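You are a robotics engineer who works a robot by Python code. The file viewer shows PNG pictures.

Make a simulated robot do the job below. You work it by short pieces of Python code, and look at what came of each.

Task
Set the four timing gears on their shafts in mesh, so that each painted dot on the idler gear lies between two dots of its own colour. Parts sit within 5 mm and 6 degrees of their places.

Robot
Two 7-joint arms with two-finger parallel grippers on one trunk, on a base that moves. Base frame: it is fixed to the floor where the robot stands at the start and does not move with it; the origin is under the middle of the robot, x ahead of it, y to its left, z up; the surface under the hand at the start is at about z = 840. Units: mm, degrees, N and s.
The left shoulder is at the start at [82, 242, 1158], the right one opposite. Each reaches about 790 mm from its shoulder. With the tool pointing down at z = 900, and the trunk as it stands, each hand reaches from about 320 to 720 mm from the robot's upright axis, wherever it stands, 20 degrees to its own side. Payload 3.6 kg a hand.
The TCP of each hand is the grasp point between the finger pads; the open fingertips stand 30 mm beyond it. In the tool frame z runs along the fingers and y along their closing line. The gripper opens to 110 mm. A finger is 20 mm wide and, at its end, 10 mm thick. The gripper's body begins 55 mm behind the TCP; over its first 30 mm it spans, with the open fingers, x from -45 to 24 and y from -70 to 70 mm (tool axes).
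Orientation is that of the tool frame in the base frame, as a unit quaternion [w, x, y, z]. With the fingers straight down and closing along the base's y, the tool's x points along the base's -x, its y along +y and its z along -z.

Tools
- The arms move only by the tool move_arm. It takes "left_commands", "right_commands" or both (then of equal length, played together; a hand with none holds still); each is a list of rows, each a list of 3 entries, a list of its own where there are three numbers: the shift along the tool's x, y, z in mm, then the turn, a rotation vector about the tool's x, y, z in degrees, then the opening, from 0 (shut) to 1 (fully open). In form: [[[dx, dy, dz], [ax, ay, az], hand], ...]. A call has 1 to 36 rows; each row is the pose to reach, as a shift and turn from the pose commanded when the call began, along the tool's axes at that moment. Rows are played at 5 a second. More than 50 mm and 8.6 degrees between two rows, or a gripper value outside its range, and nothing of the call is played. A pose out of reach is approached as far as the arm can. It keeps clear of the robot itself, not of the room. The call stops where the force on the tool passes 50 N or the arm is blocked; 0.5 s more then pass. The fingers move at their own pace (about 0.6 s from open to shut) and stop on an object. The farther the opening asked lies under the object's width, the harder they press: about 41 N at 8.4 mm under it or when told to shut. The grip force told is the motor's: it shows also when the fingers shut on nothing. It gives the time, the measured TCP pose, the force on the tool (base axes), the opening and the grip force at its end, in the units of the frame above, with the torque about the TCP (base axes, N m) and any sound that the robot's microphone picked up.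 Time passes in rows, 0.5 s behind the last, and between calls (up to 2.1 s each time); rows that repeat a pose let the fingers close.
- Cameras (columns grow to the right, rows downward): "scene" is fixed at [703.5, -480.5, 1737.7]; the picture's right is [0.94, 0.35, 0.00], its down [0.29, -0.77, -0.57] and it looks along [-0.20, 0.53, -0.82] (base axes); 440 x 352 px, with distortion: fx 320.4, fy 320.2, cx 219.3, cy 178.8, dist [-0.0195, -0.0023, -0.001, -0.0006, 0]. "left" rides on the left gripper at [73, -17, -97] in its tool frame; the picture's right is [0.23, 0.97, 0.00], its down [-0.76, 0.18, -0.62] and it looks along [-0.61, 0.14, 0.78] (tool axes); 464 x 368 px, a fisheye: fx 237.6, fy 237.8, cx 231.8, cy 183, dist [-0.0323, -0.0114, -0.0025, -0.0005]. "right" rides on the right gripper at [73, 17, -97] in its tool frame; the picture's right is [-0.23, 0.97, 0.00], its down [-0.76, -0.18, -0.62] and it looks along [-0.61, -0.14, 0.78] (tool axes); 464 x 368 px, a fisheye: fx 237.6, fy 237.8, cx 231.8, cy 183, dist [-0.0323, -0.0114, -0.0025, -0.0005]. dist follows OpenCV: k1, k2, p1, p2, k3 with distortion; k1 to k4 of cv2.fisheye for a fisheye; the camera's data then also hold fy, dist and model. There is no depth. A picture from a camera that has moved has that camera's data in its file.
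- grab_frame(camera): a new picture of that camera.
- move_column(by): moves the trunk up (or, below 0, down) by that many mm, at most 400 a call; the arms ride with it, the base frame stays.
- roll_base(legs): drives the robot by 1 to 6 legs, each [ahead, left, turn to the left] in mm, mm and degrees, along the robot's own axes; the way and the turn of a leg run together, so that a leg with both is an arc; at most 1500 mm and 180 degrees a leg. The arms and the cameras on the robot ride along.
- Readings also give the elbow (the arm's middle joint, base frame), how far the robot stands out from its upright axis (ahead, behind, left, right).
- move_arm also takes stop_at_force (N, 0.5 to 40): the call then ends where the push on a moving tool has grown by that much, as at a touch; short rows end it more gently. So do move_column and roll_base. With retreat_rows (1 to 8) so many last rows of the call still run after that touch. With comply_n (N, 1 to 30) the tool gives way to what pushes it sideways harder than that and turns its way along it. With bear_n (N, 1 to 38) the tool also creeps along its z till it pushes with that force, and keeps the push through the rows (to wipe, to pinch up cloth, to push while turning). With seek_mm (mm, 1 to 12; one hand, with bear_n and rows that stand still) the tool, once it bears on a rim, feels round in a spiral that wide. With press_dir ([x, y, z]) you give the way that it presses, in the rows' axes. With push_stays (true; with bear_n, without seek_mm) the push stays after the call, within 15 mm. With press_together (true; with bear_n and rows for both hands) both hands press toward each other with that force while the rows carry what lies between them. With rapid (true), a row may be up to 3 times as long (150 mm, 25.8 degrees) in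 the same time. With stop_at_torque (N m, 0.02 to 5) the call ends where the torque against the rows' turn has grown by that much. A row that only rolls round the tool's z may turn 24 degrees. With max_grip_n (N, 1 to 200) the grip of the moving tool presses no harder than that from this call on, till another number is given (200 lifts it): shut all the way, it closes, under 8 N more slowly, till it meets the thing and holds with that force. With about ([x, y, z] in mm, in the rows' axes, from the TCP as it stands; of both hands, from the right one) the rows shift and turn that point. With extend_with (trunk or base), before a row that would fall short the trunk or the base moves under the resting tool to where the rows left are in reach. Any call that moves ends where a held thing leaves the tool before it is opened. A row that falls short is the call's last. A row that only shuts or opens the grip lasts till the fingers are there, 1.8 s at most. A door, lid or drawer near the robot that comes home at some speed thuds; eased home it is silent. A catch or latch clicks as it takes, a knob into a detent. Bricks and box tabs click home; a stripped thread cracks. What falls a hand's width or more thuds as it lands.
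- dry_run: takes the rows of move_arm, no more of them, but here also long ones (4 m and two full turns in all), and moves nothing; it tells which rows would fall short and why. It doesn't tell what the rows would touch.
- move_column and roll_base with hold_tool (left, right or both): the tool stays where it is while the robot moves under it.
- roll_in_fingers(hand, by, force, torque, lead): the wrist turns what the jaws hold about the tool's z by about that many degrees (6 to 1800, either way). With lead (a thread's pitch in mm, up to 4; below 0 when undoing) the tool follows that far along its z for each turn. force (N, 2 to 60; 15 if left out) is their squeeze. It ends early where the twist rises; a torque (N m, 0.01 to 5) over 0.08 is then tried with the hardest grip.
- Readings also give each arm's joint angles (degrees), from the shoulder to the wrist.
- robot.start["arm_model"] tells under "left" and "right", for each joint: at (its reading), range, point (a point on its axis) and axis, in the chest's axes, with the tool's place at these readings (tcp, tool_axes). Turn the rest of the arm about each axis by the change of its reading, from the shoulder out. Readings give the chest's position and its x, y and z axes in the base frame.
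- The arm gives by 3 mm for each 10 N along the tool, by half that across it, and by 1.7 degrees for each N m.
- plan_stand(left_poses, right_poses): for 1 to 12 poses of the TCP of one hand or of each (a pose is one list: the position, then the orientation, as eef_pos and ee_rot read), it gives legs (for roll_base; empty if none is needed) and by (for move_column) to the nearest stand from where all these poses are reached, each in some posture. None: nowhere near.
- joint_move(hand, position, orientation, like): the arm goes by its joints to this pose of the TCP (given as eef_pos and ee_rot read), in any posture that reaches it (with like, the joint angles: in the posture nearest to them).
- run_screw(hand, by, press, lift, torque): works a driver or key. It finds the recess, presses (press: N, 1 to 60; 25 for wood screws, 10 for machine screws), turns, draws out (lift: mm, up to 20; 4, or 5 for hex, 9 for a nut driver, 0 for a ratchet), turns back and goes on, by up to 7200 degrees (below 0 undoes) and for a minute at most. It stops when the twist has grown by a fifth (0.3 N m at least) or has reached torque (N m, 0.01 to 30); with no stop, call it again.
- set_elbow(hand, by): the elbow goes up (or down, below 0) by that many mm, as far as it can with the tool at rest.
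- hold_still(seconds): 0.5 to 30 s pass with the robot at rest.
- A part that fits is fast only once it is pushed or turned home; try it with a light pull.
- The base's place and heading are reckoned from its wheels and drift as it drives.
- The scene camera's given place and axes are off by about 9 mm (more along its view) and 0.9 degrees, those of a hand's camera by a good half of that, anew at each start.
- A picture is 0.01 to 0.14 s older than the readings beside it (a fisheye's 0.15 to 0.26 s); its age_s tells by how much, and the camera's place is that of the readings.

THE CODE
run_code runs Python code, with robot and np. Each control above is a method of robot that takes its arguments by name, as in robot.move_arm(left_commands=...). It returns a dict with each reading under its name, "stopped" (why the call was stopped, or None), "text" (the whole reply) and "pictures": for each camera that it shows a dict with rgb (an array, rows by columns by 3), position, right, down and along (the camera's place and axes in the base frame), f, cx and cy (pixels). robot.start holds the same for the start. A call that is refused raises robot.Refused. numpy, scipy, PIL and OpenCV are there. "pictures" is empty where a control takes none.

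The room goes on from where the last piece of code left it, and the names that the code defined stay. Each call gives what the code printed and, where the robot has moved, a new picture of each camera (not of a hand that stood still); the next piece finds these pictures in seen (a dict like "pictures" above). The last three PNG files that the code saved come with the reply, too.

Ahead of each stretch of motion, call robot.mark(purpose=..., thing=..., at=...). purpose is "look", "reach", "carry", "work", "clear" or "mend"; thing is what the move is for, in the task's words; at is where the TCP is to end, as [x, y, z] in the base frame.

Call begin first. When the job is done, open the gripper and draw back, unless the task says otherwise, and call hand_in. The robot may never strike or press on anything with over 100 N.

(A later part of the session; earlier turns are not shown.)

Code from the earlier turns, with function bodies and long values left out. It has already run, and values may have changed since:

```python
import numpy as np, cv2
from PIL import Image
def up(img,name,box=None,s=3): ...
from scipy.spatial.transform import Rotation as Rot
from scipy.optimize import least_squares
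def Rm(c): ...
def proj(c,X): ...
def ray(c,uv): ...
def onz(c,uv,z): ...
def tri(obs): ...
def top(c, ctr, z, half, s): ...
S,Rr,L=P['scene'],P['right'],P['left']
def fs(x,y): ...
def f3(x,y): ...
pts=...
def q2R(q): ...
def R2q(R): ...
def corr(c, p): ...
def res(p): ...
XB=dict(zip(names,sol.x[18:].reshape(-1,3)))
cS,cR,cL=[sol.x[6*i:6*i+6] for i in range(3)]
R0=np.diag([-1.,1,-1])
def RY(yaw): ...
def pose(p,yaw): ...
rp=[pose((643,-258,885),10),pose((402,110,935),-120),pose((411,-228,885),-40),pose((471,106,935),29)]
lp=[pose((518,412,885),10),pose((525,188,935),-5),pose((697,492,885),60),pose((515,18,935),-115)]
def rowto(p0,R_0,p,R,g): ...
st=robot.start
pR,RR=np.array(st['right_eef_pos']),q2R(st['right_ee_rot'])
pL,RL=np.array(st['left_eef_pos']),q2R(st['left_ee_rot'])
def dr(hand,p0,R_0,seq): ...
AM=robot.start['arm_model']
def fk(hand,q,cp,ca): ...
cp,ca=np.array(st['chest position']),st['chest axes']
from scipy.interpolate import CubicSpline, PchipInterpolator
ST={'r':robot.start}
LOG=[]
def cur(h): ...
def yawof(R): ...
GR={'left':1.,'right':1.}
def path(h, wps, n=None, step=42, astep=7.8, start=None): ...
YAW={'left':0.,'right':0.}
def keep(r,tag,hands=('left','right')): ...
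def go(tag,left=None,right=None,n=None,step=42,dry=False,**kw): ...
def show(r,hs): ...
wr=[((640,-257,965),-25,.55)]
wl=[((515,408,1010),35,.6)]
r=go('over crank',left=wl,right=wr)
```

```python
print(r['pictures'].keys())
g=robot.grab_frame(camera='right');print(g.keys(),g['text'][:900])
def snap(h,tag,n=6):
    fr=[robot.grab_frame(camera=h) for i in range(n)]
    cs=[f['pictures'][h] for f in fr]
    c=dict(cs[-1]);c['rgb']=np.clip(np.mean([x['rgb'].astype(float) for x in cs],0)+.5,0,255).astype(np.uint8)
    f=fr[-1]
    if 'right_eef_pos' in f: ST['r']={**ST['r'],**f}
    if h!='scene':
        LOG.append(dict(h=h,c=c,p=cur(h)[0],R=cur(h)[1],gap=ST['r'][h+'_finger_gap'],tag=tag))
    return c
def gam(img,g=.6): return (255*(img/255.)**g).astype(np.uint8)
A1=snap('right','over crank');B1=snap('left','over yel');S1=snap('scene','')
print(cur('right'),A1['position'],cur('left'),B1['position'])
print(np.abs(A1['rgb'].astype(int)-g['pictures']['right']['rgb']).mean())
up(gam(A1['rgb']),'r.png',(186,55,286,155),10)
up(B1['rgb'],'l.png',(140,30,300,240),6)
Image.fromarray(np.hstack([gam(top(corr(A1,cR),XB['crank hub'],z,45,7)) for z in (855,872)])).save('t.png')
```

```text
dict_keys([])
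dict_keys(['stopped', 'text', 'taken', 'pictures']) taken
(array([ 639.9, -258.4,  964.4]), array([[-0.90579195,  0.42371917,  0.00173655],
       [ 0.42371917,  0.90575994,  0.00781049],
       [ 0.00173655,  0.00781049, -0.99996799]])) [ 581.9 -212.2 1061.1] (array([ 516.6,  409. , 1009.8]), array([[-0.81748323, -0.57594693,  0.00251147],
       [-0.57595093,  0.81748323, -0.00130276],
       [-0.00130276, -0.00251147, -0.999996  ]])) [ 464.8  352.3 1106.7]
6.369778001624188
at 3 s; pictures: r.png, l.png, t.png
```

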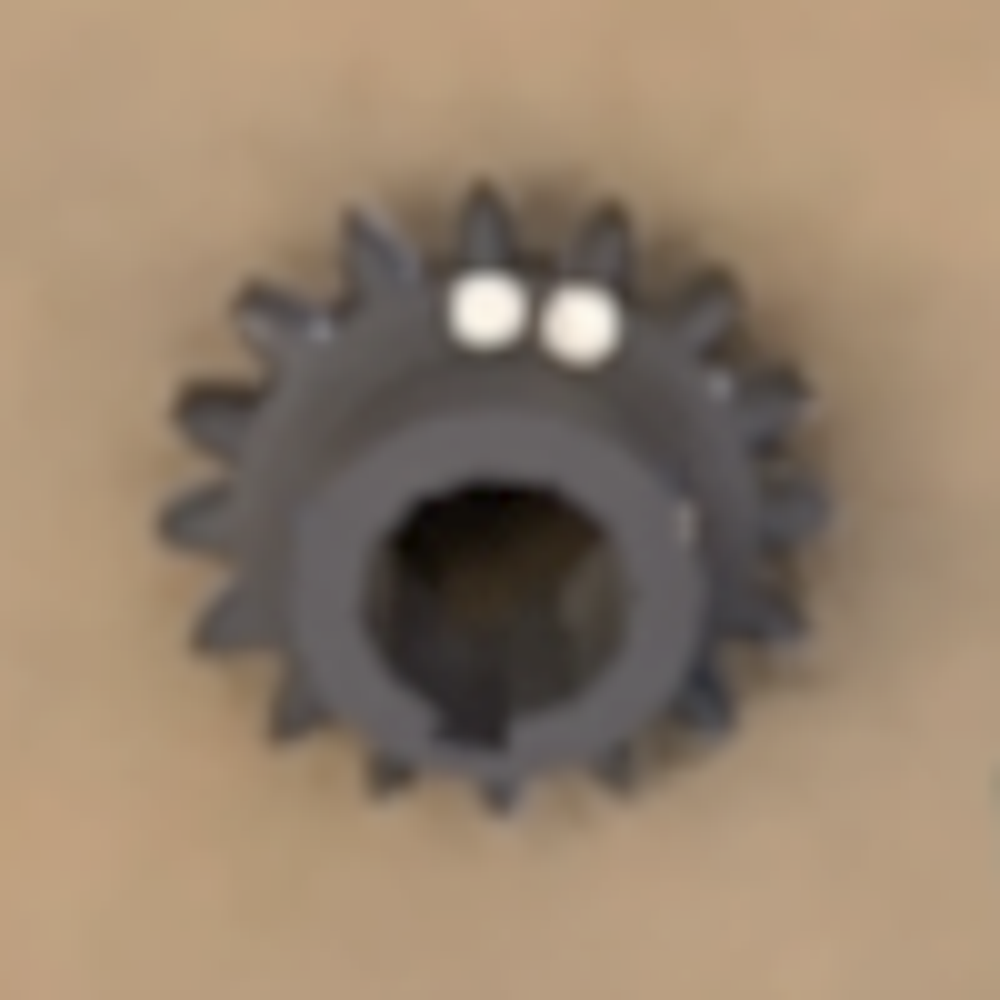

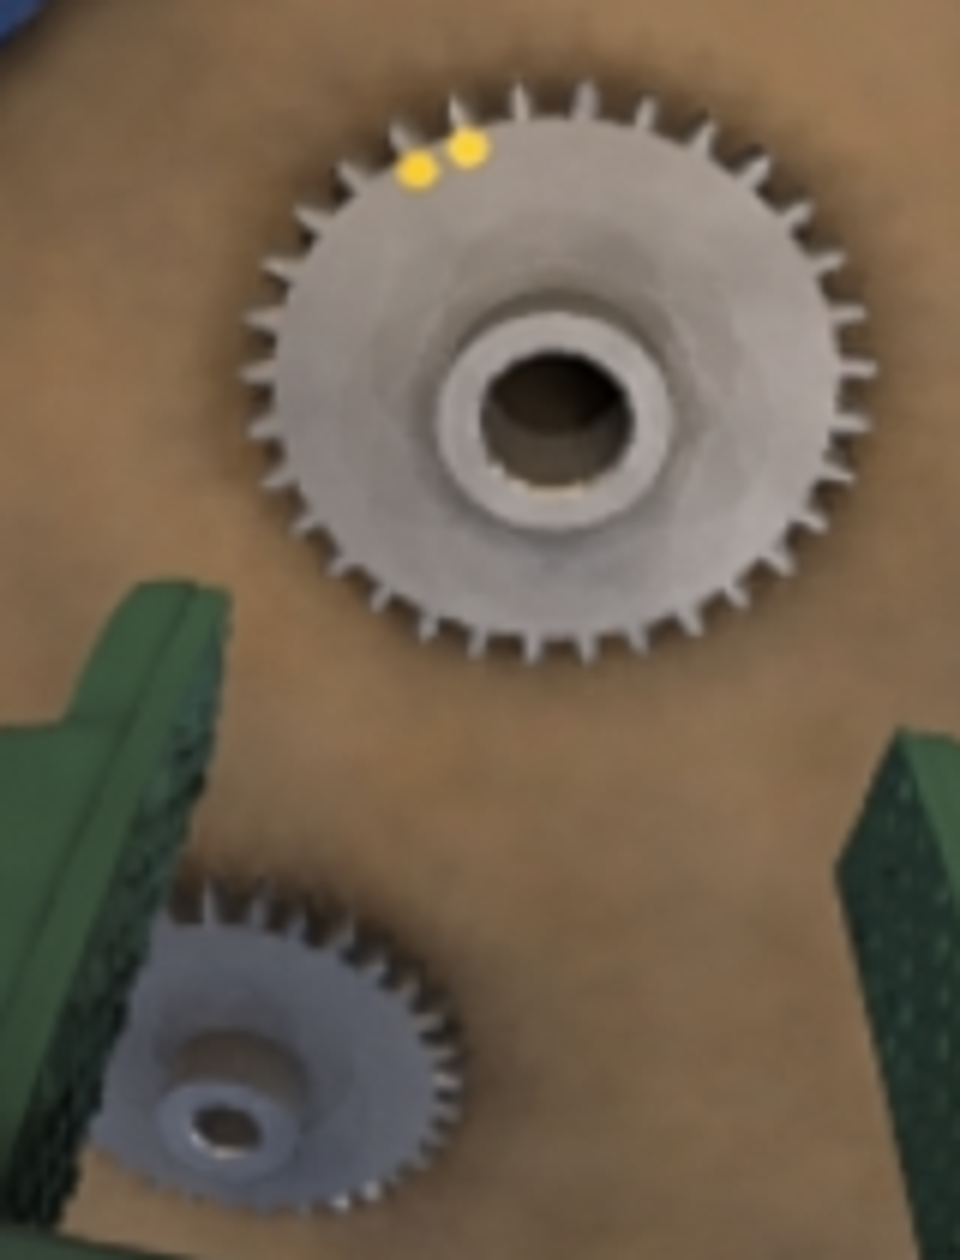

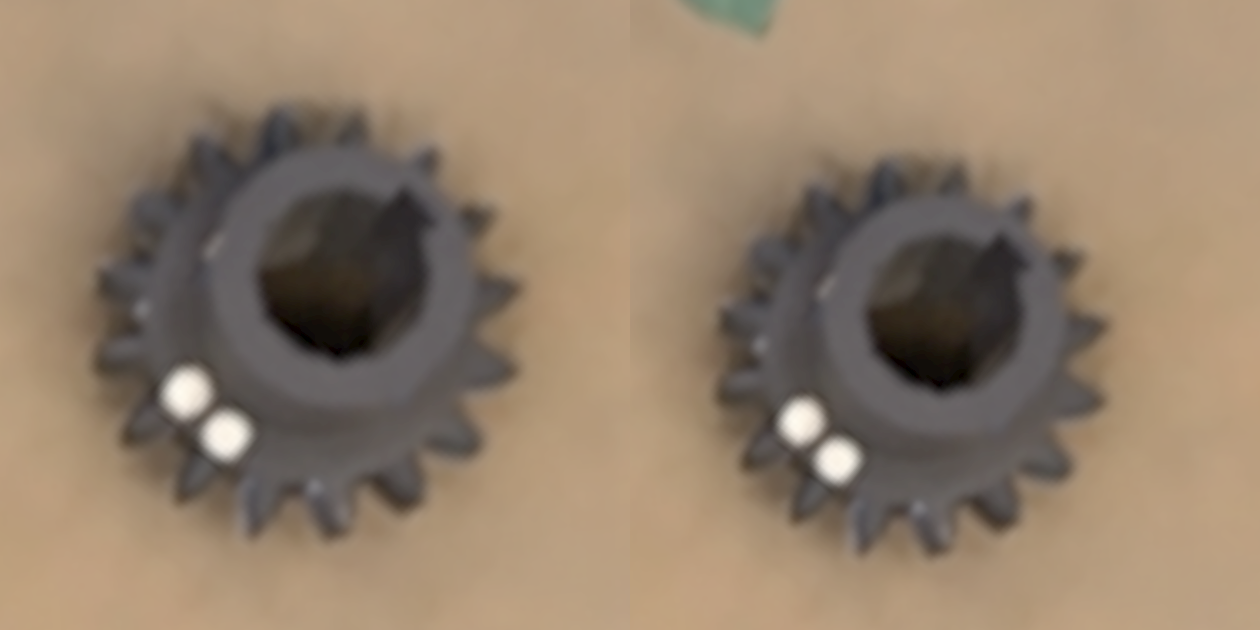

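```python
def fz(x,y,box,s): return np.array([box[0]+(x+.5)/s-.5,box[1]+(y+.5)/s-.5])
def crops(items,name,half=14,s=10,g=.7,cols=5):
    T=[]
    for c,uv in items:
        M=np.array([[1/s,0,uv[0]-half+.5/s],[0,1/s,uv[1]-half+.5/s]])
        im=cv2.warpAffine(gam(c['rgb'],g),M,(2*half*s,2*half*s),flags=cv2.INTER_CUBIC|cv2.WARP_INVERSE_MAP)
        cv2.drawMarker(im,(half*s,half*s),(0,255,0),cv2.MARKER_CROSS,12,1);T.append(im)
    while len(T)%cols: T.append(T[0]*0)
    Image.fromarray(np.vstack([np.hstack(T[i:i+cols]) for i in range(0,len(T),cols)])).save(name)
V={'S':(S1,0),'R0':(Rr,1),'L0':(L,2),'A1':(A1,1),'B1':(B1,2)}
OB={}
for k,(a,b,c) in pts.items(): OB[k]={'S':fs(*a),'R0':f3(*b),'L0':f3(*c)}
bA=(186,55);bB=(140,30)
OB['crank hub']['A1']=fz(499,596,bA,10)
OB['cd1']={'A1':fz(487,310,bA,10),'R0':f3(544,595)}
OB['cd2']={'A1':fz(581,325,bA,10),'R0':f3(554,600)}
OB['yel hub']['B1']=fz(555,420,bB,6);OB['red hub']['B1']=fz(228,1130,bB,6)
OB['yd1']={'B1':fz(417,170,bB,6),'L0':f3(851,393)}
OB['yd2']={'B1':fz(467,148,bB,6),'L0':f3(859,382)}
OB['rb4']['B1']=np.array([86,40.]);OB['rb5']['B1']=np.array([51.5,47.5])
OB['bolt far L']={'B1':np.array([97.5,70.5]),'S':fs(807,346)}
it=[(V[v][0],uv) for k in ('crank hub','cd1','cd2','yel hub','red hub','yd1','yd2','rb4','rb5','bolt far L') for v,uv in OB[k].items()]
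crops(it,'c.png',half=10,s=10,cols=7)
up(A1['rgb'],'r.png',(90,110,390,280),5)
```

```text
at 3 s; pictures: c.png, r.png
```

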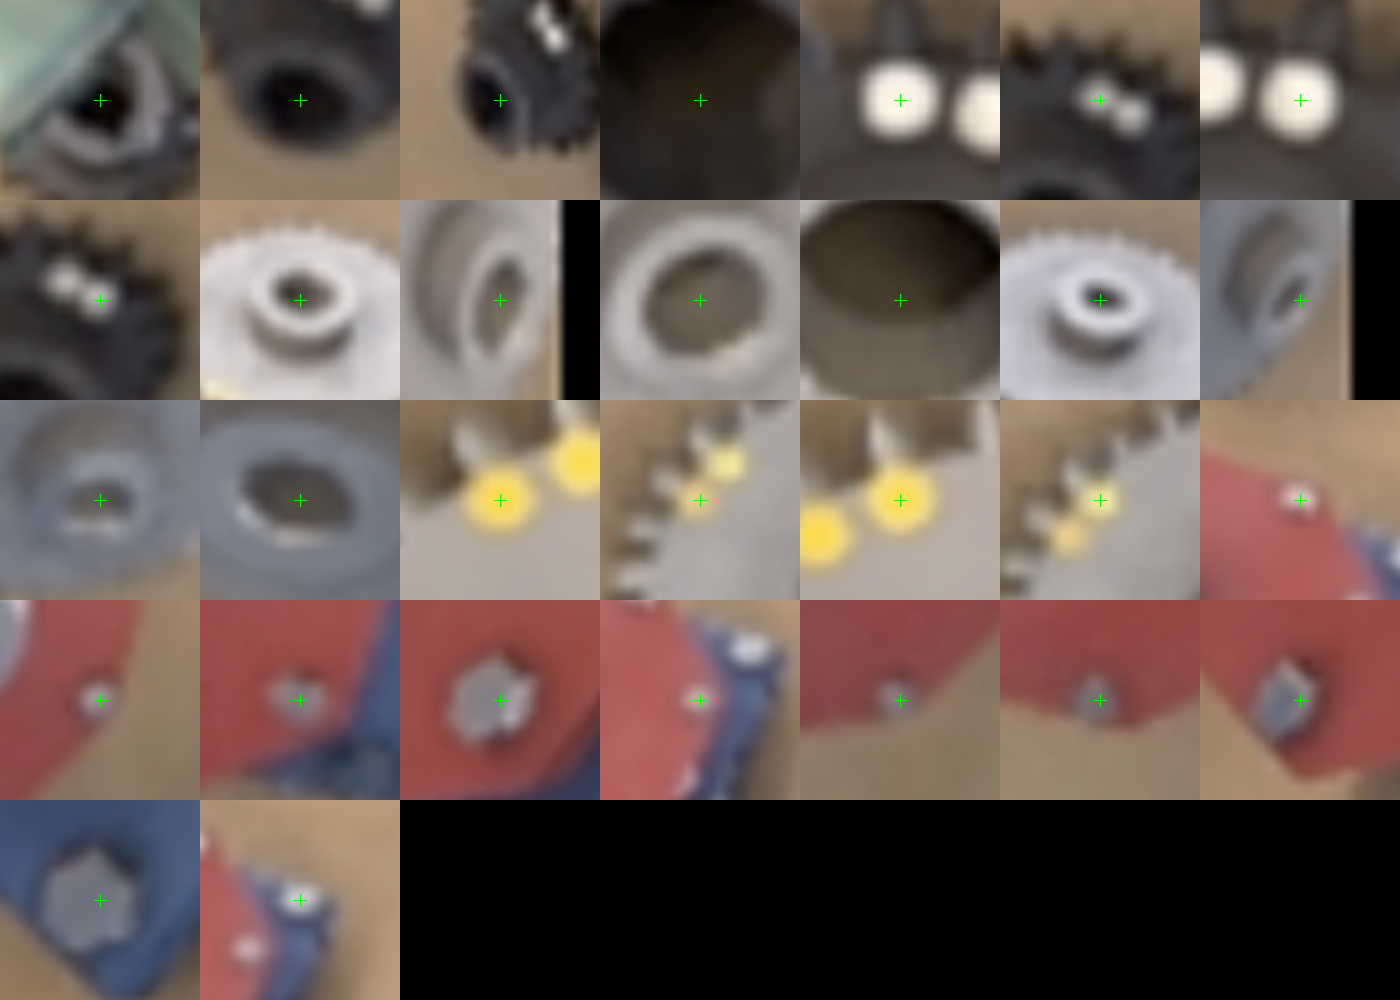

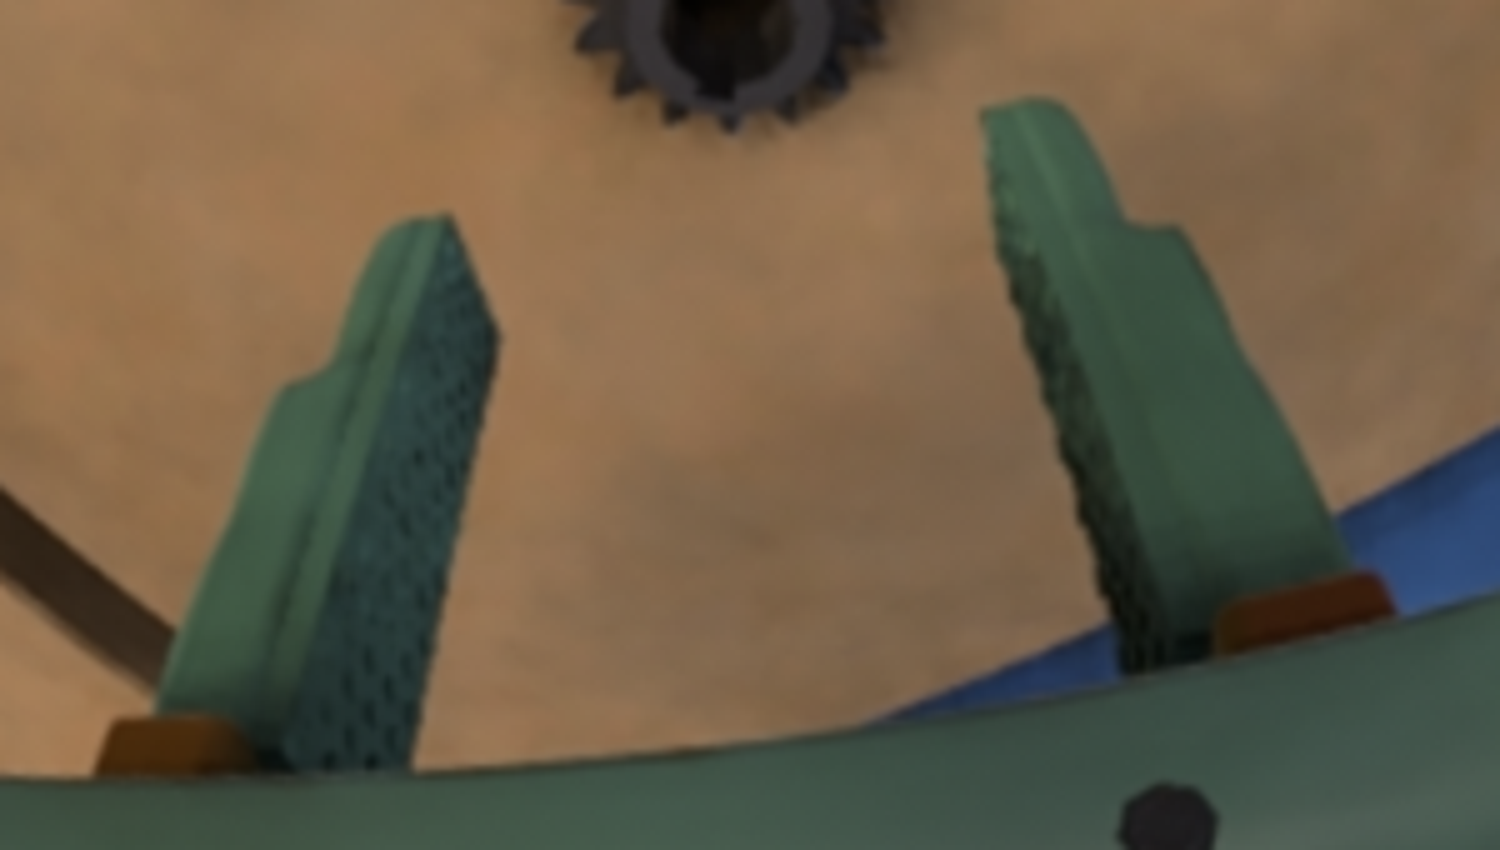

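```python
V['S']=(S,0)
OB['crank hub']['L0']=OB['crank hub']['L0']+[-1.2,0];OB['red hub']['R0']=OB['red hub']['R0']+[-1,0]
OB['cd2']['R0']=OB['cd2']['R0']+[-.4,-.4];OB['yel hub']['S']+=[.2,-.5];OB['red hub']['S']+=[.2,-.2]
OB['rb4']['B1']+=[-.6,0];OB['rb5']['B1']+=[-1.2,0];OB['bolt far L']['B1']+=[-1,.2];OB['yd1']['L0']+=[-.4,0]
def T2W(p,R,x): return p+R@np.asarray(x,float)
pA,RA=cur('right');pB,RB=cur('left')
KN=[('A1',T2W(pA,RA,(10,-30.4,30)),fz(450,213,(90,110),5)),('A1',T2W(pA,RA,(-10,-30.4,30)),fz(500,335,(90,110),5)),('A1',T2W(pA,RA,(10,30.4,30)),fz(980,110,(90,110),5)),
('R0',T2W(pR,RR,(10,-55,30)),f3(434,483)),('R0',T2W(pR,RR,(-10,-55,30)),f3(470,551)),('R0',T2W(pR,RR,(10,55,30)),f3(982,378)),('R0',T2W(pR,RR,(-10,55,30)),f3(984,462)),
('L0',T2W(pL,RL,(10,55,30)),f3(961,479)),('L0',T2W(pL,RL,(-10,55,30)),f3(925,546)),('L0',T2W(pL,RL,(10,-55,30)),f3(429,370)),('L0',T2W(pL,RL,(-10,-55,30)),f3(428,455)),
('B1',T2W(pB,RB,(10,33.1,30)),fz(899,728,bB,6)),('B1',T2W(pB,RB,(-10,33.1,30)),fz(835,870,bB,6)),('B1',T2W(pB,RB,(10,-33.1,30)),fz(232,592,bB,6))]
for v,X,uv in KN: print(v,(proj(V[v][0],X)-uv).round(1),(proj(corr(V[v][0],[cS,cR,cL][V[v][1]]),X)-uv).round(1))
EQ=[['rb%d'%i for i in range(1,9)],['bolt near R','bolt near L','bolt far L'],['idl red','idl white','idl yel','cd1','cd2','yd1','yd2'],['crank top','idler top','big top','small top']]
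def BA(kn=0.6,quiet=False):
    global XB,CC
    nm=list(OB)
    X0=np.array([tri([(V[v][0],uv) for v,uv in OB[k].items()])[0] for k in nm])
    idx={v:[i for i,k in enumerate(nm) if v in OB[k]] for v in V}
    ob={v:np.array([OB[nm[i]][v] for i in idx[v]]) for v in V}
    hv=[v for v in V if V[v][1]>0]
    def res(p):
        X=p[18+6*len(hv):].reshape(-1,3);r=[];cs={}
        for v,(c,i) in V.items():
            cs[v]=corr(c,p[6*i:6*i+6])
            if v in hv:
                e=p[18+6*hv.index(v):][:6];cs[v]=corr(cs[v],e);r.append(e/np.array([.3,.3,.3,.07,.07,.07]))
            if idx[v]: r.append(((proj(cs[v],X[idx[v]])-ob[v])/0.4).ravel())
        for i in range(3): r.append(p[6*i:6*i+6]/(np.array([5,5,8,.55,.55,.55])*(1 if i==0 else .55)))
        for g in EQ:
            z=X[[nm.index(k) for k in g if k in nm],2];r.append((z-z.mean())/.4)
        if kn:
            for v,Xk,uv in KN: r.append((proj(corr(V[v][0],p[6*V[v][1]:][:6]),Xk)-uv)/kn)
        return np.concatenate(r)
    s=least_squares(res,np.r_[np.zeros(18+6*len(hv)),X0.ravel()],loss='soft_l1')
    CC=s.x[:18].reshape(3,6);XB=dict(zip(nm,s.x[18+6*len(hv):].reshape(-1,3)))
    print('cost',s.cost);print(CC.round(2))
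    if not quiet:
        for k in nm: print(k,XB[k].round(1),max(np.abs(proj(corr(V[v][0],CC[V[v][1]]),XB[k])-uv).max() for v,uv in OB[k].items()).round(1))
    print([ (proj(corr(V[v][0],CC[V[v][1]]),X)-uv).round(1).tolist() for v,X,uv in KN])
BA(0);BA(.6)
```

```text
A1 [-0.7 -6.1] [ 1.2 -6.4]
A1 [-0.5 -5.1] [ 1.4 -5.1]
A1 [-9.  -5.8] [-5.4 -5.7]
R0 [ 0.2 -5.6] [ 1.5 -6.1]
R0 [ 0.1 -4.4] [ 1.4 -4.5]
R0 [-9.7 -6.9] [-5.6 -6.5]
R0 [-8.9 -6.5] [-5.2 -5.7]
L0 [-2.6 -4.1] [-5.1 -9.2]
L0 [-2.2 -2.9] [-4.3 -8.3]
L0 [ 4.2 -2.8] [ 4.5 -7.1]
L0 [ 3.2 -3.2] [ 3.6 -8. ]
B1 [-3.7 -2. ] [-5.9 -7.1]
B1 [-3.2 -0.9] [-5.  -6.3]
B1 [ 2.3 -0.8] [ 1.9 -5.3]
cost 15.503093512911912
[[-2.78  1.37  7.91  0.37 -0.25 -0.34]
 [-0.22 -0.33  2.47 -0.28 -0.28 -0.37]
 [ 0.01  2.26 -1.96 -0.78 -0.11  0.02]]
crank top [404.  109.9 930.7] 0.5
idler top [472.6 105.5 930.6] 0.3
big top [527.1 187.4 930.6] 0.4
small top [516.   18.4 930.5] 0.4
bolt near R [339.4 -64.1 862.8] 0.1
bolt near L [361.4 290.9 862.7] 0.3
rb1 [359.6  65.5 900.8] 0.2
rb2 [365.5 159.  900.8] 0.2
rb3 [492.  259.3 900.7] 0.4
rb4 [567.1 254.9 900.7] 0.1
rb5 [600.1 215.3 900.8] 0.2
rb6 [585.8 -19.3 900.6] 0.4
rb7 [547.6 -54.3 900.8] 0.2
rb8 [472.1 -49.7 900.7] 0.2
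idler hub [ 412.8 -227.1  874.1] 0.3
crank hub [ 643.2 -257.2  874.3] 0.1
yel hub [520.6 413.7 874.7] 0.5
red hub [700.2 491.9 876.2] 0.5
idl red [ 390.6 -253.2  857.5] 0.5
idl white [ 402.4 -193.7  857.4] 0.1
idl yel [ 447.6 -233.6  857.4] 0.2
cd1 [ 626.5 -245.1  857.5] 0.5
cd2 [ 632.4 -239.6  857.4] 0.3
yd1 [510.1 366.2 857.5] 0.1
yd2 [501.  369.2 857.5] 0.2
bolt far L [606.2 275.6 862.8] 0.1
[[0.1, -7.6], [0.4, -6.2], [-6.3, -7.1], [0.5, -7.2], [0.4, -5.6], [-6.3, -8.0], [-5.9, -7.1], [-3.3, -10.3], [-2.6, -9.2], [5.8, -8.6], [4.7, -9.3], [-4.0, -8.3], [-3.3, -7.3], [3.5, -6.8]]
cost 44.16881950217039
[[-3.08  4.4  12.63  0.23 -0.3  -0.31]
 [-1.57 -5.22  8.19 -0.17 -0.34 -0.44]
 [ 0.64 -3.9   4.92 -0.68 -0.24  0.02]]
crank top [403.  109.4 921.6] 0.5
idler top [471.6 104.9 921.5] 0.5
big top [526.2 186.8 921.5] 0.4
small top [515.1  17.5 921.4] 0.6
bolt near R [338.  -65.3 853.6] 0.2
bolt near L [360.4 290.4 853.6] 0.4
rb1 [358.4  64.8 891.7] 0.2
rb2 [364.3 158.5 891.7] 0.2
rb3 [491.  258.7 891.6] 0.4
rb4 [566.2 254.2 891.6] 0.2
rb5 [599.1 214.5 891.8] 0.4
rb6 [584.9 -20.3 891.5] 0.5
rb7 [546.7 -55.4 891.7] 0.2
rb8 [471.1 -50.9 891.7] 0.2
idler hub [ 411.5 -228.7  865.4] 0.5
crank hub [ 642.3 -258.6  865.3] 0.4
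yel hub [519.7 412.9 865.5] 0.5
red hub [699.3 490.9 866.8] 0.7
idl red [ 389.3 -255.   848.7] 0.3
idl white [ 401.1 -195.3  848.6] 0.3
idl yel [ 446.4 -235.3  848.6] 0.4
cd1 [ 625.3 -246.3  848.7] 0.3
cd2 [ 631.2 -240.8  848.6] 0.2
yd1 [509.2 365.4 848.6] 0.3
yd2 [500.1 368.4 848.6] 0.3
bolt far L [605.3 274.7 853.7] 0.2
[[0.3, -0.5], [1.1, 1.5], [-1.4, -0.4], [-0.8, -0.0], [-0.2, 2.1], [0.2, -1.4], [0.0, 0.3], [0.3, -1.6], [0.1, -0.0], [0.8, -1.0], [0.3, -0.8], [-1.8, 0.4], [-1.7, 2.0], [0.1, 1.2]]
at 3 s; pictures: none, as the robot has not moved
```

```python
for i in range(2):
    c=robot.grab_frame(camera='right')['pictures']['right'];print(c['position'],c['along'],c['age_s'])
robot.mark(purpose='reach',thing='small timing gear with white dots',at=[642.5,-258.3,881])
r=go('down',right=[((642.5,-258.3,897),-25,.5)])
r=go('down',right=[((642.5,-258.3,880.5),-25,.5)],stop_at_force=4)
A2=snap('right','at crank')
p,R=cur('right');print(R.T@(A2['position']-p))
up(gam(A2['rgb']),'r.png',(150,70,330,230),6)
```

```text
[ 581.9 -212.2 1061.1] [ 0.4909 -0.3803 -0.7838] 0.22
[ 581.9 -212.2 1061.1] [ 0.4909 -0.3803 -0.7838] 0.22
stopped: None t 3.8
right [ 642.6 -258.7  896.4] yaw -25.07 z axis [-0.0052 -0.005  -1.    ] F [-0.3, -0.3, 0.4] T [-0.03, 0.07, -0.02] gap 54.9 grip 0.1 q [100.7, 24.8, -109.6, 51.0, -103.9, 90.7, -157.4]
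   right joints allow a turn about the tool's z of: [340.0, -10.0]
stopped: None t 4.8
right [ 642.2 -258.8  881.2] yaw -25.07 z axis [ 3.9e-03 -9.0e-04 -1.0e+00] F [-0.2, 1.2, 1.5] T [-0.03, 0.03, -0.02] gap 54.9 grip 0.0 q [99.1, 24.9, -109.2, 51.1, -104.1, 88.4, -156.2]
   right joints allow a turn about the tool's z of: [340.0, -10.0]
[ 72.42964781  19.7897197  -97.2664542 ]
at 5 s; pictures: scene, right, r.png
```

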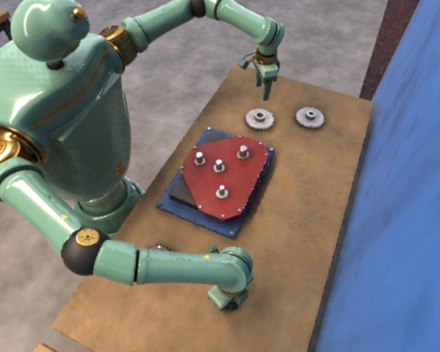

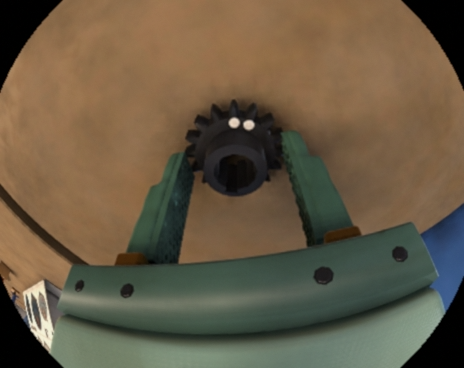

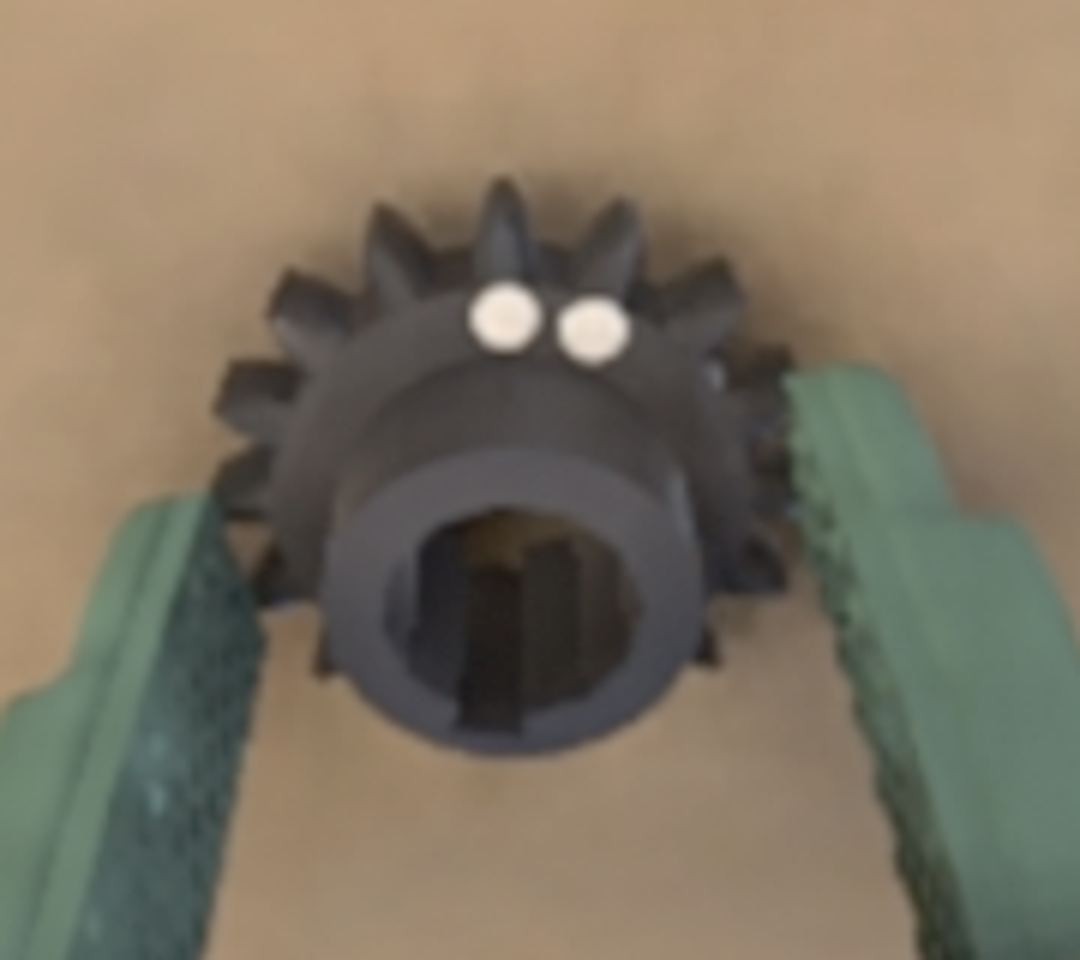

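```python
np.set_printoptions(suppress=True,linewidth=160)
for nm_,c,p,R in (('R0',Rr,pR,RR),('A1',A1,pA,RA),('A2',A2,*cur('right')),('L0',L,pL,RL),('B1',B1,pB,RB)):
    print(nm_,(R.T@(c['position']-p)).round(2),(Rm(c)@R).round(4).ravel())
r=ST['r']
print(r['text'])
f=fk('right',r['right_joint angles'],np.array(r['chest position']),r['chest axes']);print(f[0],f[1][:,2],yawof(f[1]))
print(r['right_ee_rot'],r['right_eef_pos'],r['chest position'],r['chest axes'],r['robot x, y, heading'])
print({k:v for k,v in seen['right'].items() if k!='rgb'})
print({k:v for k,v in A2.items() if k!='rgb'})
print(robot.dry_run(right_commands=[[[0,0,0],[0,0,0],.5]]).keys())
```

```text
R0 [ 71.18  17.05 -95.28] [-0.2289  0.9734 -0.0027 -0.7628 -0.181  -0.6208 -0.605  -0.14    0.7839]
A1 [ 72.28  18.03 -96.44] [-0.2268  0.974   0.0014 -0.7615 -0.1765 -0.6236 -0.6072 -0.1426  0.7817]
A2 [ 72.43  19.79 -97.27] [-0.2253  0.9743 -0.0006 -0.7627 -0.1767 -0.6222 -0.6064 -0.1397  0.7829]
L0 [ 73.13 -17.15 -96.7 ] [ 0.2261  0.9742  0.0009 -0.7612  0.1772 -0.6238 -0.6079  0.1404  0.7815]
B1 [ 74.88 -16.76 -96.96] [ 0.2249  0.9743 -0.0002 -0.7598  0.1751 -0.6261 -0.61    0.141   0.7797]
t: 4.8
left_eef_pos: [516.4, 409.0, 1009.9]
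left_ee_rot: [0.002, -0.301, 0.954, 0.0]
left_wrist_force: [0.4, 0.8, -0.1]
left_torque: [-0.04, 0.0, -0.01]
left_finger_gap: 66.2
left_grasp_force: 0.0
left_joint angles: [117.4, 63.0, -106.5, 90.1, 132.3, -108.1, 95.5]
left_elbow: [240.8, 507.5, 1198.7]
right_eef_pos: [642.2, -258.8, 881.2]
right_ee_rot: [0.002, 0.217, 0.976, 0.0]
right_wrist_force: [-0.2, 1.2, 1.5]
right_torque: [-0.03, 0.03, -0.02]
right_finger_gap: 54.9
right_grasp_force: 0.0
right_joint angles: [99.1, 24.9, -109.2, 51.1, -104.1, 88.4, -156.2]
right_elbow: [377.4, -350.5, 1143.2]
right joints allow a turn about the tool's z of: [340.0, -10.0]
trunk travel left (down, up): [-274.0, 489.0]
robot x, y, heading: [-0.1, -0.7, -0.1]
stands out: [690.0, 272.0, 575.0, 420.0]
chest position: [62.3, -0.1, 1161.8]
chest axes: [[0.9851, 0.0, -0.172], [0.0, 1.0, -0.0001], [0.172, 0.0001, 0.9851]]
[ 642.27773192 -257.86025081  883.55711921] [ 0.00389895 -0.00116599 -0.99994618] -25.008573789957875
[0.002, 0.217, 0.976, 0.0] [642.2, -258.8, 881.2] [62.3, -0.1, 1161.8] [[0.9851, 0.0, -0.172], [0.0, 1.0, -0.0001], [0.172, 0.0001, 0.9851]] [-0.1, -0.7, -0.1]
{'position': array([ 584.6, -210.1,  978.2]), 'right': array([0.6169, 0.7871, 0.0023]), 'down': array([ 0.6135, -0.4827,  0.625 ]), 'along': array([ 0.4931, -0.3842, -0.7806]), 'f': 237.6, 'cx': 231.8, 'cy': 183.0, 'fy': 237.8, 'dist': array([-0.0323, -0.0114, -0.0025, -0.0005]), 'model': 'fisheye', 'age_s': 0.219}
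{'position': array([ 584.6, -210.1,  978.2]), 'right': array([0.6169, 0.7871, 0.0023]), 'down': array([ 0.6135, -0.4827,  0.625 ]), 'along': array([ 0.4931, -0.3842, -0.7806]), 'f': 237.6, 'cx': 231.8, 'cy': 183.0, 'fy': 237.8, 'dist': array([-0.0323, -0.0114, -0.0025, -0.0005]), 'model': 'fisheye', 'age_s': 0.219}
dict_keys(['stopped', 'text', 'every row is in reach', 'pictures'])
at 5 s; pictures: scene
```

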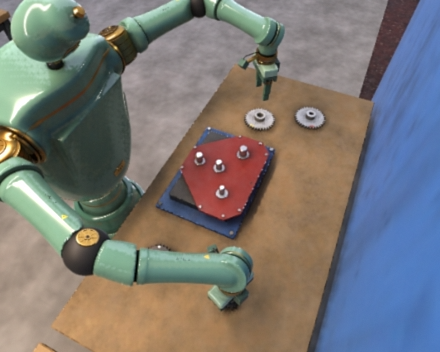

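```python
def blob(c,uv,col='w',r=9):
    im=c['rgb'].astype(float);u0,v0=int(round(uv[0])),int(round(uv[1]))
    if col=='w': f=im.min(2)
    elif col=='y': f=(im[...,0]+im[...,1])/2-im[...,2]
    elif col=='r': f=im[...,0]-(im[...,1]+im[...,2])/2
    yy,xx=np.mgrid[:f.shape[0],:f.shape[1]];u=np.array(uv,float)
    for i in range(6):
        m=np.clip(r+.5-np.hypot(xx-u[0],yy-u[1]),0,1);v=f[m>0];lo=np.percentile(v,15);hi=v.max()
        w=np.clip((f-lo)/(hi-lo)-.35,0,.35)*m;u=np.array([(w*xx).sum(),(w*yy).sum()])/w.sum()
    return u
MR=np.array([[-0.227,0.9739,0],[-0.7622,-0.1776,-0.6225],[-0.6063,-0.1413,0.7826]])
def mount(h):
    M=MR.copy();t=np.array([73,17,-97.])
    if h=='left': M[:,1]*=-1;M[0]*=-1;t[1]*=-1
    U,_,Vt=np.linalg.svd(M);return U@Vt,t
def camE(c,h,p,R):
    M,t=mount(h);d=dict(c);d['position']=p+R@t;d['right'],d['down'],d['along']=M@R.T;return d
p2,R2=cur('right')
d1=[blob(A1,OB[k]['A1'],r=5.5) for k in ('cd1','cd2')];d2=[blob(A2,fz(*x,(150,70),6),r=7.5) for x in ((505,317),(593,330))]
h1=OB['crank hub']['A1'];h2=fz(514,603,(150,70),6)
print(d1,d2)
for lab,a,b in (('given',A1,A2),('eef',camE(A1,'right',pA,RA),camE(A2,'right',p2,R2))):
    for cc in (np.zeros(6),CC[1]):
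        print(lab,[(X.round(1),e) for X,e in (tri([(corr(a,cc),u),(corr(b,cc),v)]) for u,v in zip(d1+[h1],d2+[h2]))])
```

```text
[array([234.25723654,  85.43309902]), array([243.64810817,  86.89768443])] [array([233.7514139 , 122.25457322]), array([248.41882991, 124.35786596])]
given [(array([ 625.3, -241.3,  862.9]), [array([0.9, 0. ]), array([-1.4, -0. ])]), (array([ 631. , -235.8,  863.5]), [array([ 0.8, -0.1]), array([-1.2,  0.1])]), (array([ 642.9, -254.1,  876.1]), [array([0.8, 0. ]), array([-1.3, -0. ])])]
given [(array([ 625. , -244.7,  852.4]), [array([1.3, 0. ]), array([-2.1, -0.1])]), (array([ 630.5, -239. ,  853.5]), [array([ 1.2, -0.1]), array([-1.9,  0.2])]), (array([ 642.6, -257.2,  866.1]), [array([1.3, 0. ]), array([-2., -0.])])]
eef [(array([ 622.8, -241.9,  866.8]), [array([-0.4, -0. ]), array([0.6, 0. ])]), (array([ 628.9, -236.8,  865.6]), [array([-0.5,  0. ]), array([ 0.9, -0.1])]), (array([ 640.7, -254.9,  877.9]), [array([-0.4, -0. ]), array([0.7, 0. ])])]
eef [(array([ 622.5, -245.2,  856.2]), [array([0.1, 0. ]), array([-0.1, -0. ])]), (array([ 628.4, -240. ,  855.5]), [array([-0.1,  0. ]), array([ 0.2, -0. ])]), (array([ 640.3, -258. ,  867.8]), [array([-0., -0.]), array([0., 0.])])]
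at 5 s; pictures: none, as the robot has not moved
```

```python
OB['cd1']['A1'],OB['cd2']['A1']=d1;OB['cd1']['A2'],OB['cd2']['A2']=d2;OB['crank hub']['A2']=h2
KN+=[('A2',T2W(p2,R2,(10,-27.45,30)),fz(212,493,(150,70),6)),('A2',T2W(p2,R2,(-10,-27.45,30)),fz(266,632,(150,70),6)),('A2',T2W(p2,R2,(10,27.45,30)),fz(783,378,(150,70),6))]
VG={'S':(S,0),'R0':(Rr,1),'L0':(L,2),'A1':(A1,1),'B1':(B1,2),'A2':(A2,1)}
VE={'S':(S,0),'R0':(camE(Rr,'right',pR,RR),1),'L0':(camE(L,'left',pL,RL),2),'A1':(camE(A1,'right',pA,RA),1),'B1':(camE(B1,'left',pB,RB),2),'A2':(camE(A2,'right',p2,R2),1)}
V=VG;BA(0,True);print(XB['cd1'],XB['crank hub'],XB['crank top'])
V=VE;BA(0,True);print(XB['cd1'],XB['crank hub'],XB['crank top'])
BA(.6)
```

```text
cost 20.221483629944007
[[-2.3   1.93  7.43  0.37 -0.23 -0.39]
 [-0.78 -0.13  3.44 -0.32 -0.16 -0.33]
 [-0.49  2.83 -1.59 -0.78 -0.04  0.03]]
[[0.2, -8.3], [0.5, -6.7], [-5.6, -7.9], [0.2, -7.8], [0.2, -6.0], [-5.4, -8.8], [-5.0, -7.8], [-2.7, -11.1], [-2.1, -10.1], [6.1, -9.7], [5.0, -10.3], [-3.4, -9.2], [-2.8, -8.2], [3.9, -7.8], [-3.7, -8.3], [-2.5, -5.5], [-8.8, -7.5]]
[ 627.74218423 -245.07640865  856.91518212] [ 644.5659091  -257.18968872  872.9575655 ] [404.82970829 109.84023379 930.20862456]
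cost 17.09107230237192
[[-2.18  0.97  6.3   0.36 -0.23 -0.29]
 [ 1.15  0.04  4.43 -0.24 -0.28 -0.16]
 [ 1.03  2.52 -1.91 -0.94 -0.21  0.07]]
[[-1.0, -7.8], [-0.5, -6.2], [-6.8, -7.9], [-0.3, -7.5], [-0.4, -6.0], [-7.8, -8.4], [-7.2, -7.5], [-4.8, -11.5], [-4.0, -10.4], [4.3, -9.5], [3.3, -10.2], [-4.0, -10.7], [-3.4, -9.4], [2.8, -9.5], [-1.9, -8.4], [-0.6, -5.4], [-6.2, -8.0]]
[ 627.4893211  -245.14346456  857.5506705 ] [ 644.07455894 -257.192163    873.4505638 ] [404.56799168 110.91161928 930.58160283]
cost 46.38504744038181
[[-3.11  4.2  11.64  0.2  -0.27 -0.27]
 [-0.93 -5.31 10.44 -0.18 -0.34 -0.25]
 [ 0.91 -4.94  4.93 -0.93 -0.38  0.05]]
crank top [403.3 109.5 921.3] 0.5
idler top [472.1 104.9 921.3] 0.7
big top [526.8 186.8 921.3] 0.5
small top [515.6  17.5 921.2] 0.7
bolt near R [338.2 -65.3 853.2] 0.3
bolt near L [361.  290.6 853.2] 0.3
rb1 [358.7  64.9 891.4] 0.2
rb2 [364.7 158.7 891.4] 0.3
rb3 [491.6 258.8 891.4] 0.4
rb4 [567.1 254.3 891.4] 0.3
rb5 [600.1 214.7 891.5] 0.5
rb6 [585.5 -20.5 891.3] 0.5
rb7 [547.2 -55.6 891.5] 0.3
rb8 [471.5 -51.  891.4] 0.2
idler hub [ 411.7 -228.9  865.1] 0.5
crank hub [ 642.7 -259.   864.5] 0.6
yel hub [520.7 413.  865.2] 0.5
red hub [700.4 491.1 866.4] 0.5
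idl red [ 389.4 -255.1  848.7] 0.3
idl white [ 401.2 -195.4  848.6] 0.4
idl yel [ 446.6 -235.5  848.6] 0.5
cd1 [ 625.9 -246.8  848.7] 0.9
cd2 [ 631.8 -241.3  848.6] 0.8
yd1 [510.1 365.5 848.6] 0.4
yd2 [501.1 368.5 848.6] 0.5
bolt far L [606.4 274.8 853.3] 0.3
[[0.2, -0.1], [1.2, 2.2], [-0.4, -0.6], [-0.7, 0.1], [-0.1, 2.1], [0.1, -1.3], [-0.1, 0.4], [-0.1, -1.1], [-0.2, 0.4], [0.4, -0.3], [0.0, -0.1], [-0.4, -0.3], [-0.5, 1.5], [0.7, 0.1], [-0.5, -0.8], [1.3, 3.0], [-0.1, -0.7]]
at 5 s; pictures: none, as the robot has not moved
```

```python
def rows(h,rs,tag='',**kw):
    r=robot.move_arm(**{h+'_commands':rs},**kw);keep(r,tag,(h,));GR[h]=rs[-1][2];show(r,(h,));return r
print(R2.T@(onz(corr(VE['A2'][0],CC[1]),h2,865)-p2))
r=rows('right',[[[0,0,0],[0,0,0],0.2]])
A3=snap('right','crank gripped');p3,R3=cur('right')
up(gam(A3['rgb']),'r.png',(150,70,330,230),6)
```

```text
[-0.14265082  0.07568527 16.20075246]
stopped: stopped in row 1 (right hand): the force on the tool passed its limit at 76 N (the readings are from after the stop); the commanded pose is now the measured one t 5.6
right [ 642.3 -258.9  881.3] yaw -25.18 z axis [ 0.0043  0.0011 -1.    ] F [-0.6, -0.3, -0.6] T [0.11, 0.05, 0.0] gap 33.3 grip 41.0 q [99.1, 25.0, -109.2, 51.1, -104.0, 88.4, -156.2]
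   right joints allow a turn about the tool's z of: [340.0, -10.0]
   stops so far: 1, the hardest at 76 N
   stopped in row 1 (right hand): the force on the tool passed its limit at 76 N (the readings are from after the stop); the commanded pose is now the measured one
at 6 s; hardest force stop 76 N; pictures: scene, right, r.png
```

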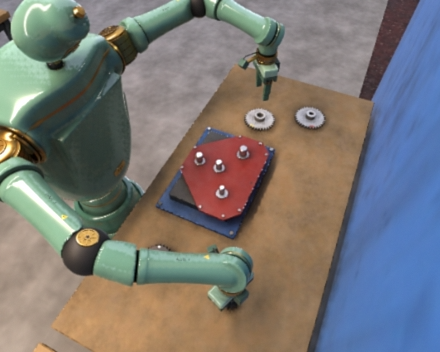

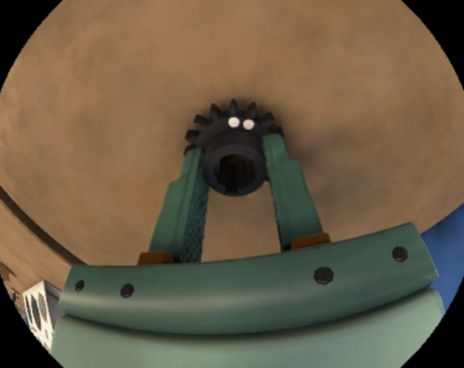

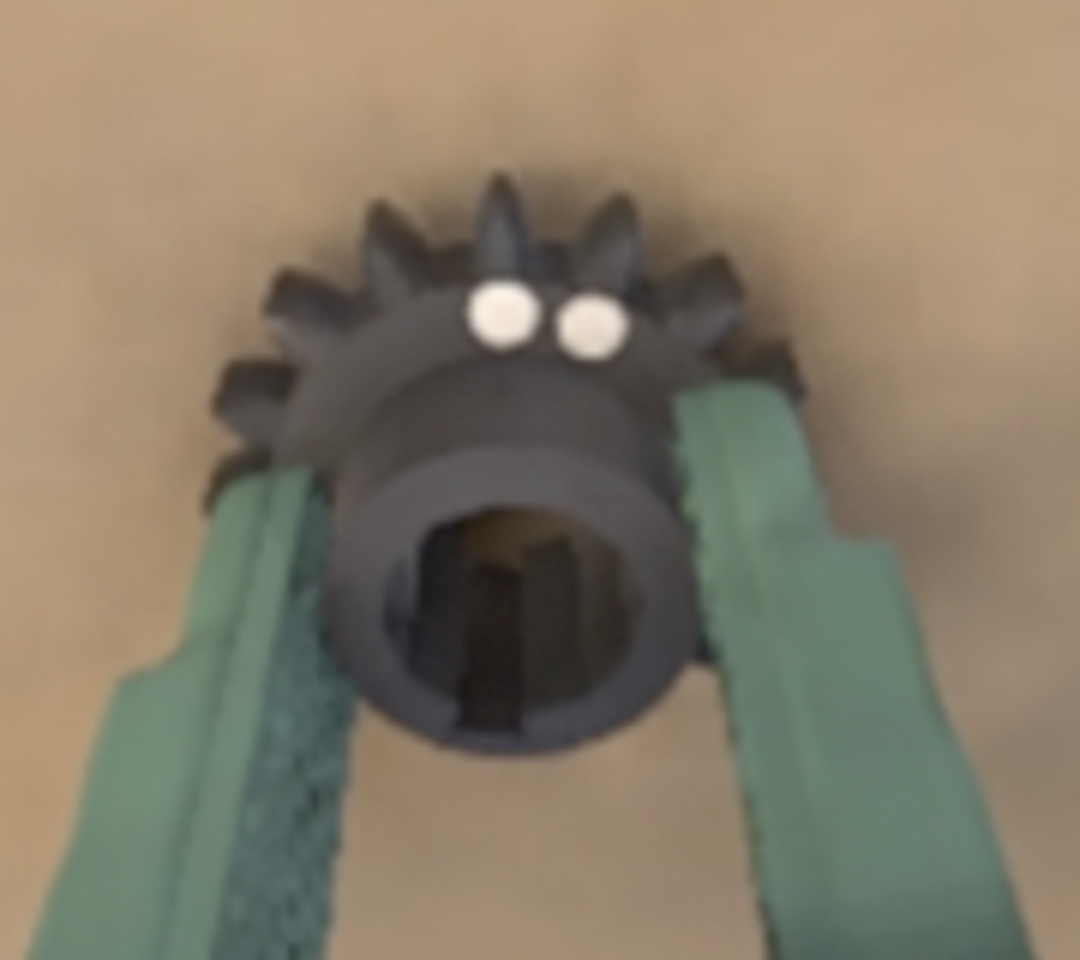

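```python
def tcam(c,h,cc=None):
    # camera in tool frame
    return corr(camE(c,h,np.zeros(3),np.eye(3)),CC[1 if h=='right' else 2] if cc is None else cc)
d3=[blob(A3,u,r=7.5) for u in d2];print(d3)
ct=tcam(A3,'right')
D=[onz(ct,u,32.2) for u in d3];H=onz(ct,fz(513,601,(150,70),6),16.2);print(D,H)
m=(D[0]+D[1])/2-H;print('dot dir tool',np.degrees(np.arctan2(m[1],m[0])),np.linalg.norm(m[:2]),np.degrees(np.arctan2(*( (D[1]-D[0])[[1,0]])))-90)
w=[((642.3,-258.9,925),-25.2,.2),((600,-200,1000),-52,.2),((408,55,1008),-161,.2)]
go('x',right=w,dry=True)
robot.mark(purpose='carry',thing='small timing gear with white dots to the keyed shaft',at=[403,110,935])
r=go('carry crank',right=w)
A4=snap('right','near crank shaft');p4,R4=cur('right');S2=snap('scene','')
up(gam(A4['rgb'],.8),'r.png',None,3)
```

```text
[array([233.41143138, 121.58763357]), array([248.13336636, 123.86178996])]
[array([20.2465002 ,  3.73917769, 32.2       ]), array([17.19779339, 11.19802185, 32.2       ])] [ 0.08738824  0.03750909 16.2       ]
dot dir tool 21.740916996378417 20.061787931950587 22.23165911786853
25 every row is in reach
stopped: stopped in row 2 (right hand): the held thing left the tool; the commanded pose is now the measured one t 6.4
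right [ 643.3 -257.7  884.9] yaw -25.18 z axis [ 0.0028  0.0035 -1.    ] F [-0.2, -0.6, 3.5] T [-0.04, -0.06, 0.02] gap 33.3 grip 41.3 q [99.2, 24.9, -109.1, 50.8, -103.9, 88.6, -156.6]
   right joints allow a turn about the tool's z of: [340.0, -10.0]
   stops so far: 1, the hardest at 76 N
   stopped in row 2 (right hand): the held thing left the tool; the commanded pose is now the measured one
at 6 s; pictures: scene, r.png
```

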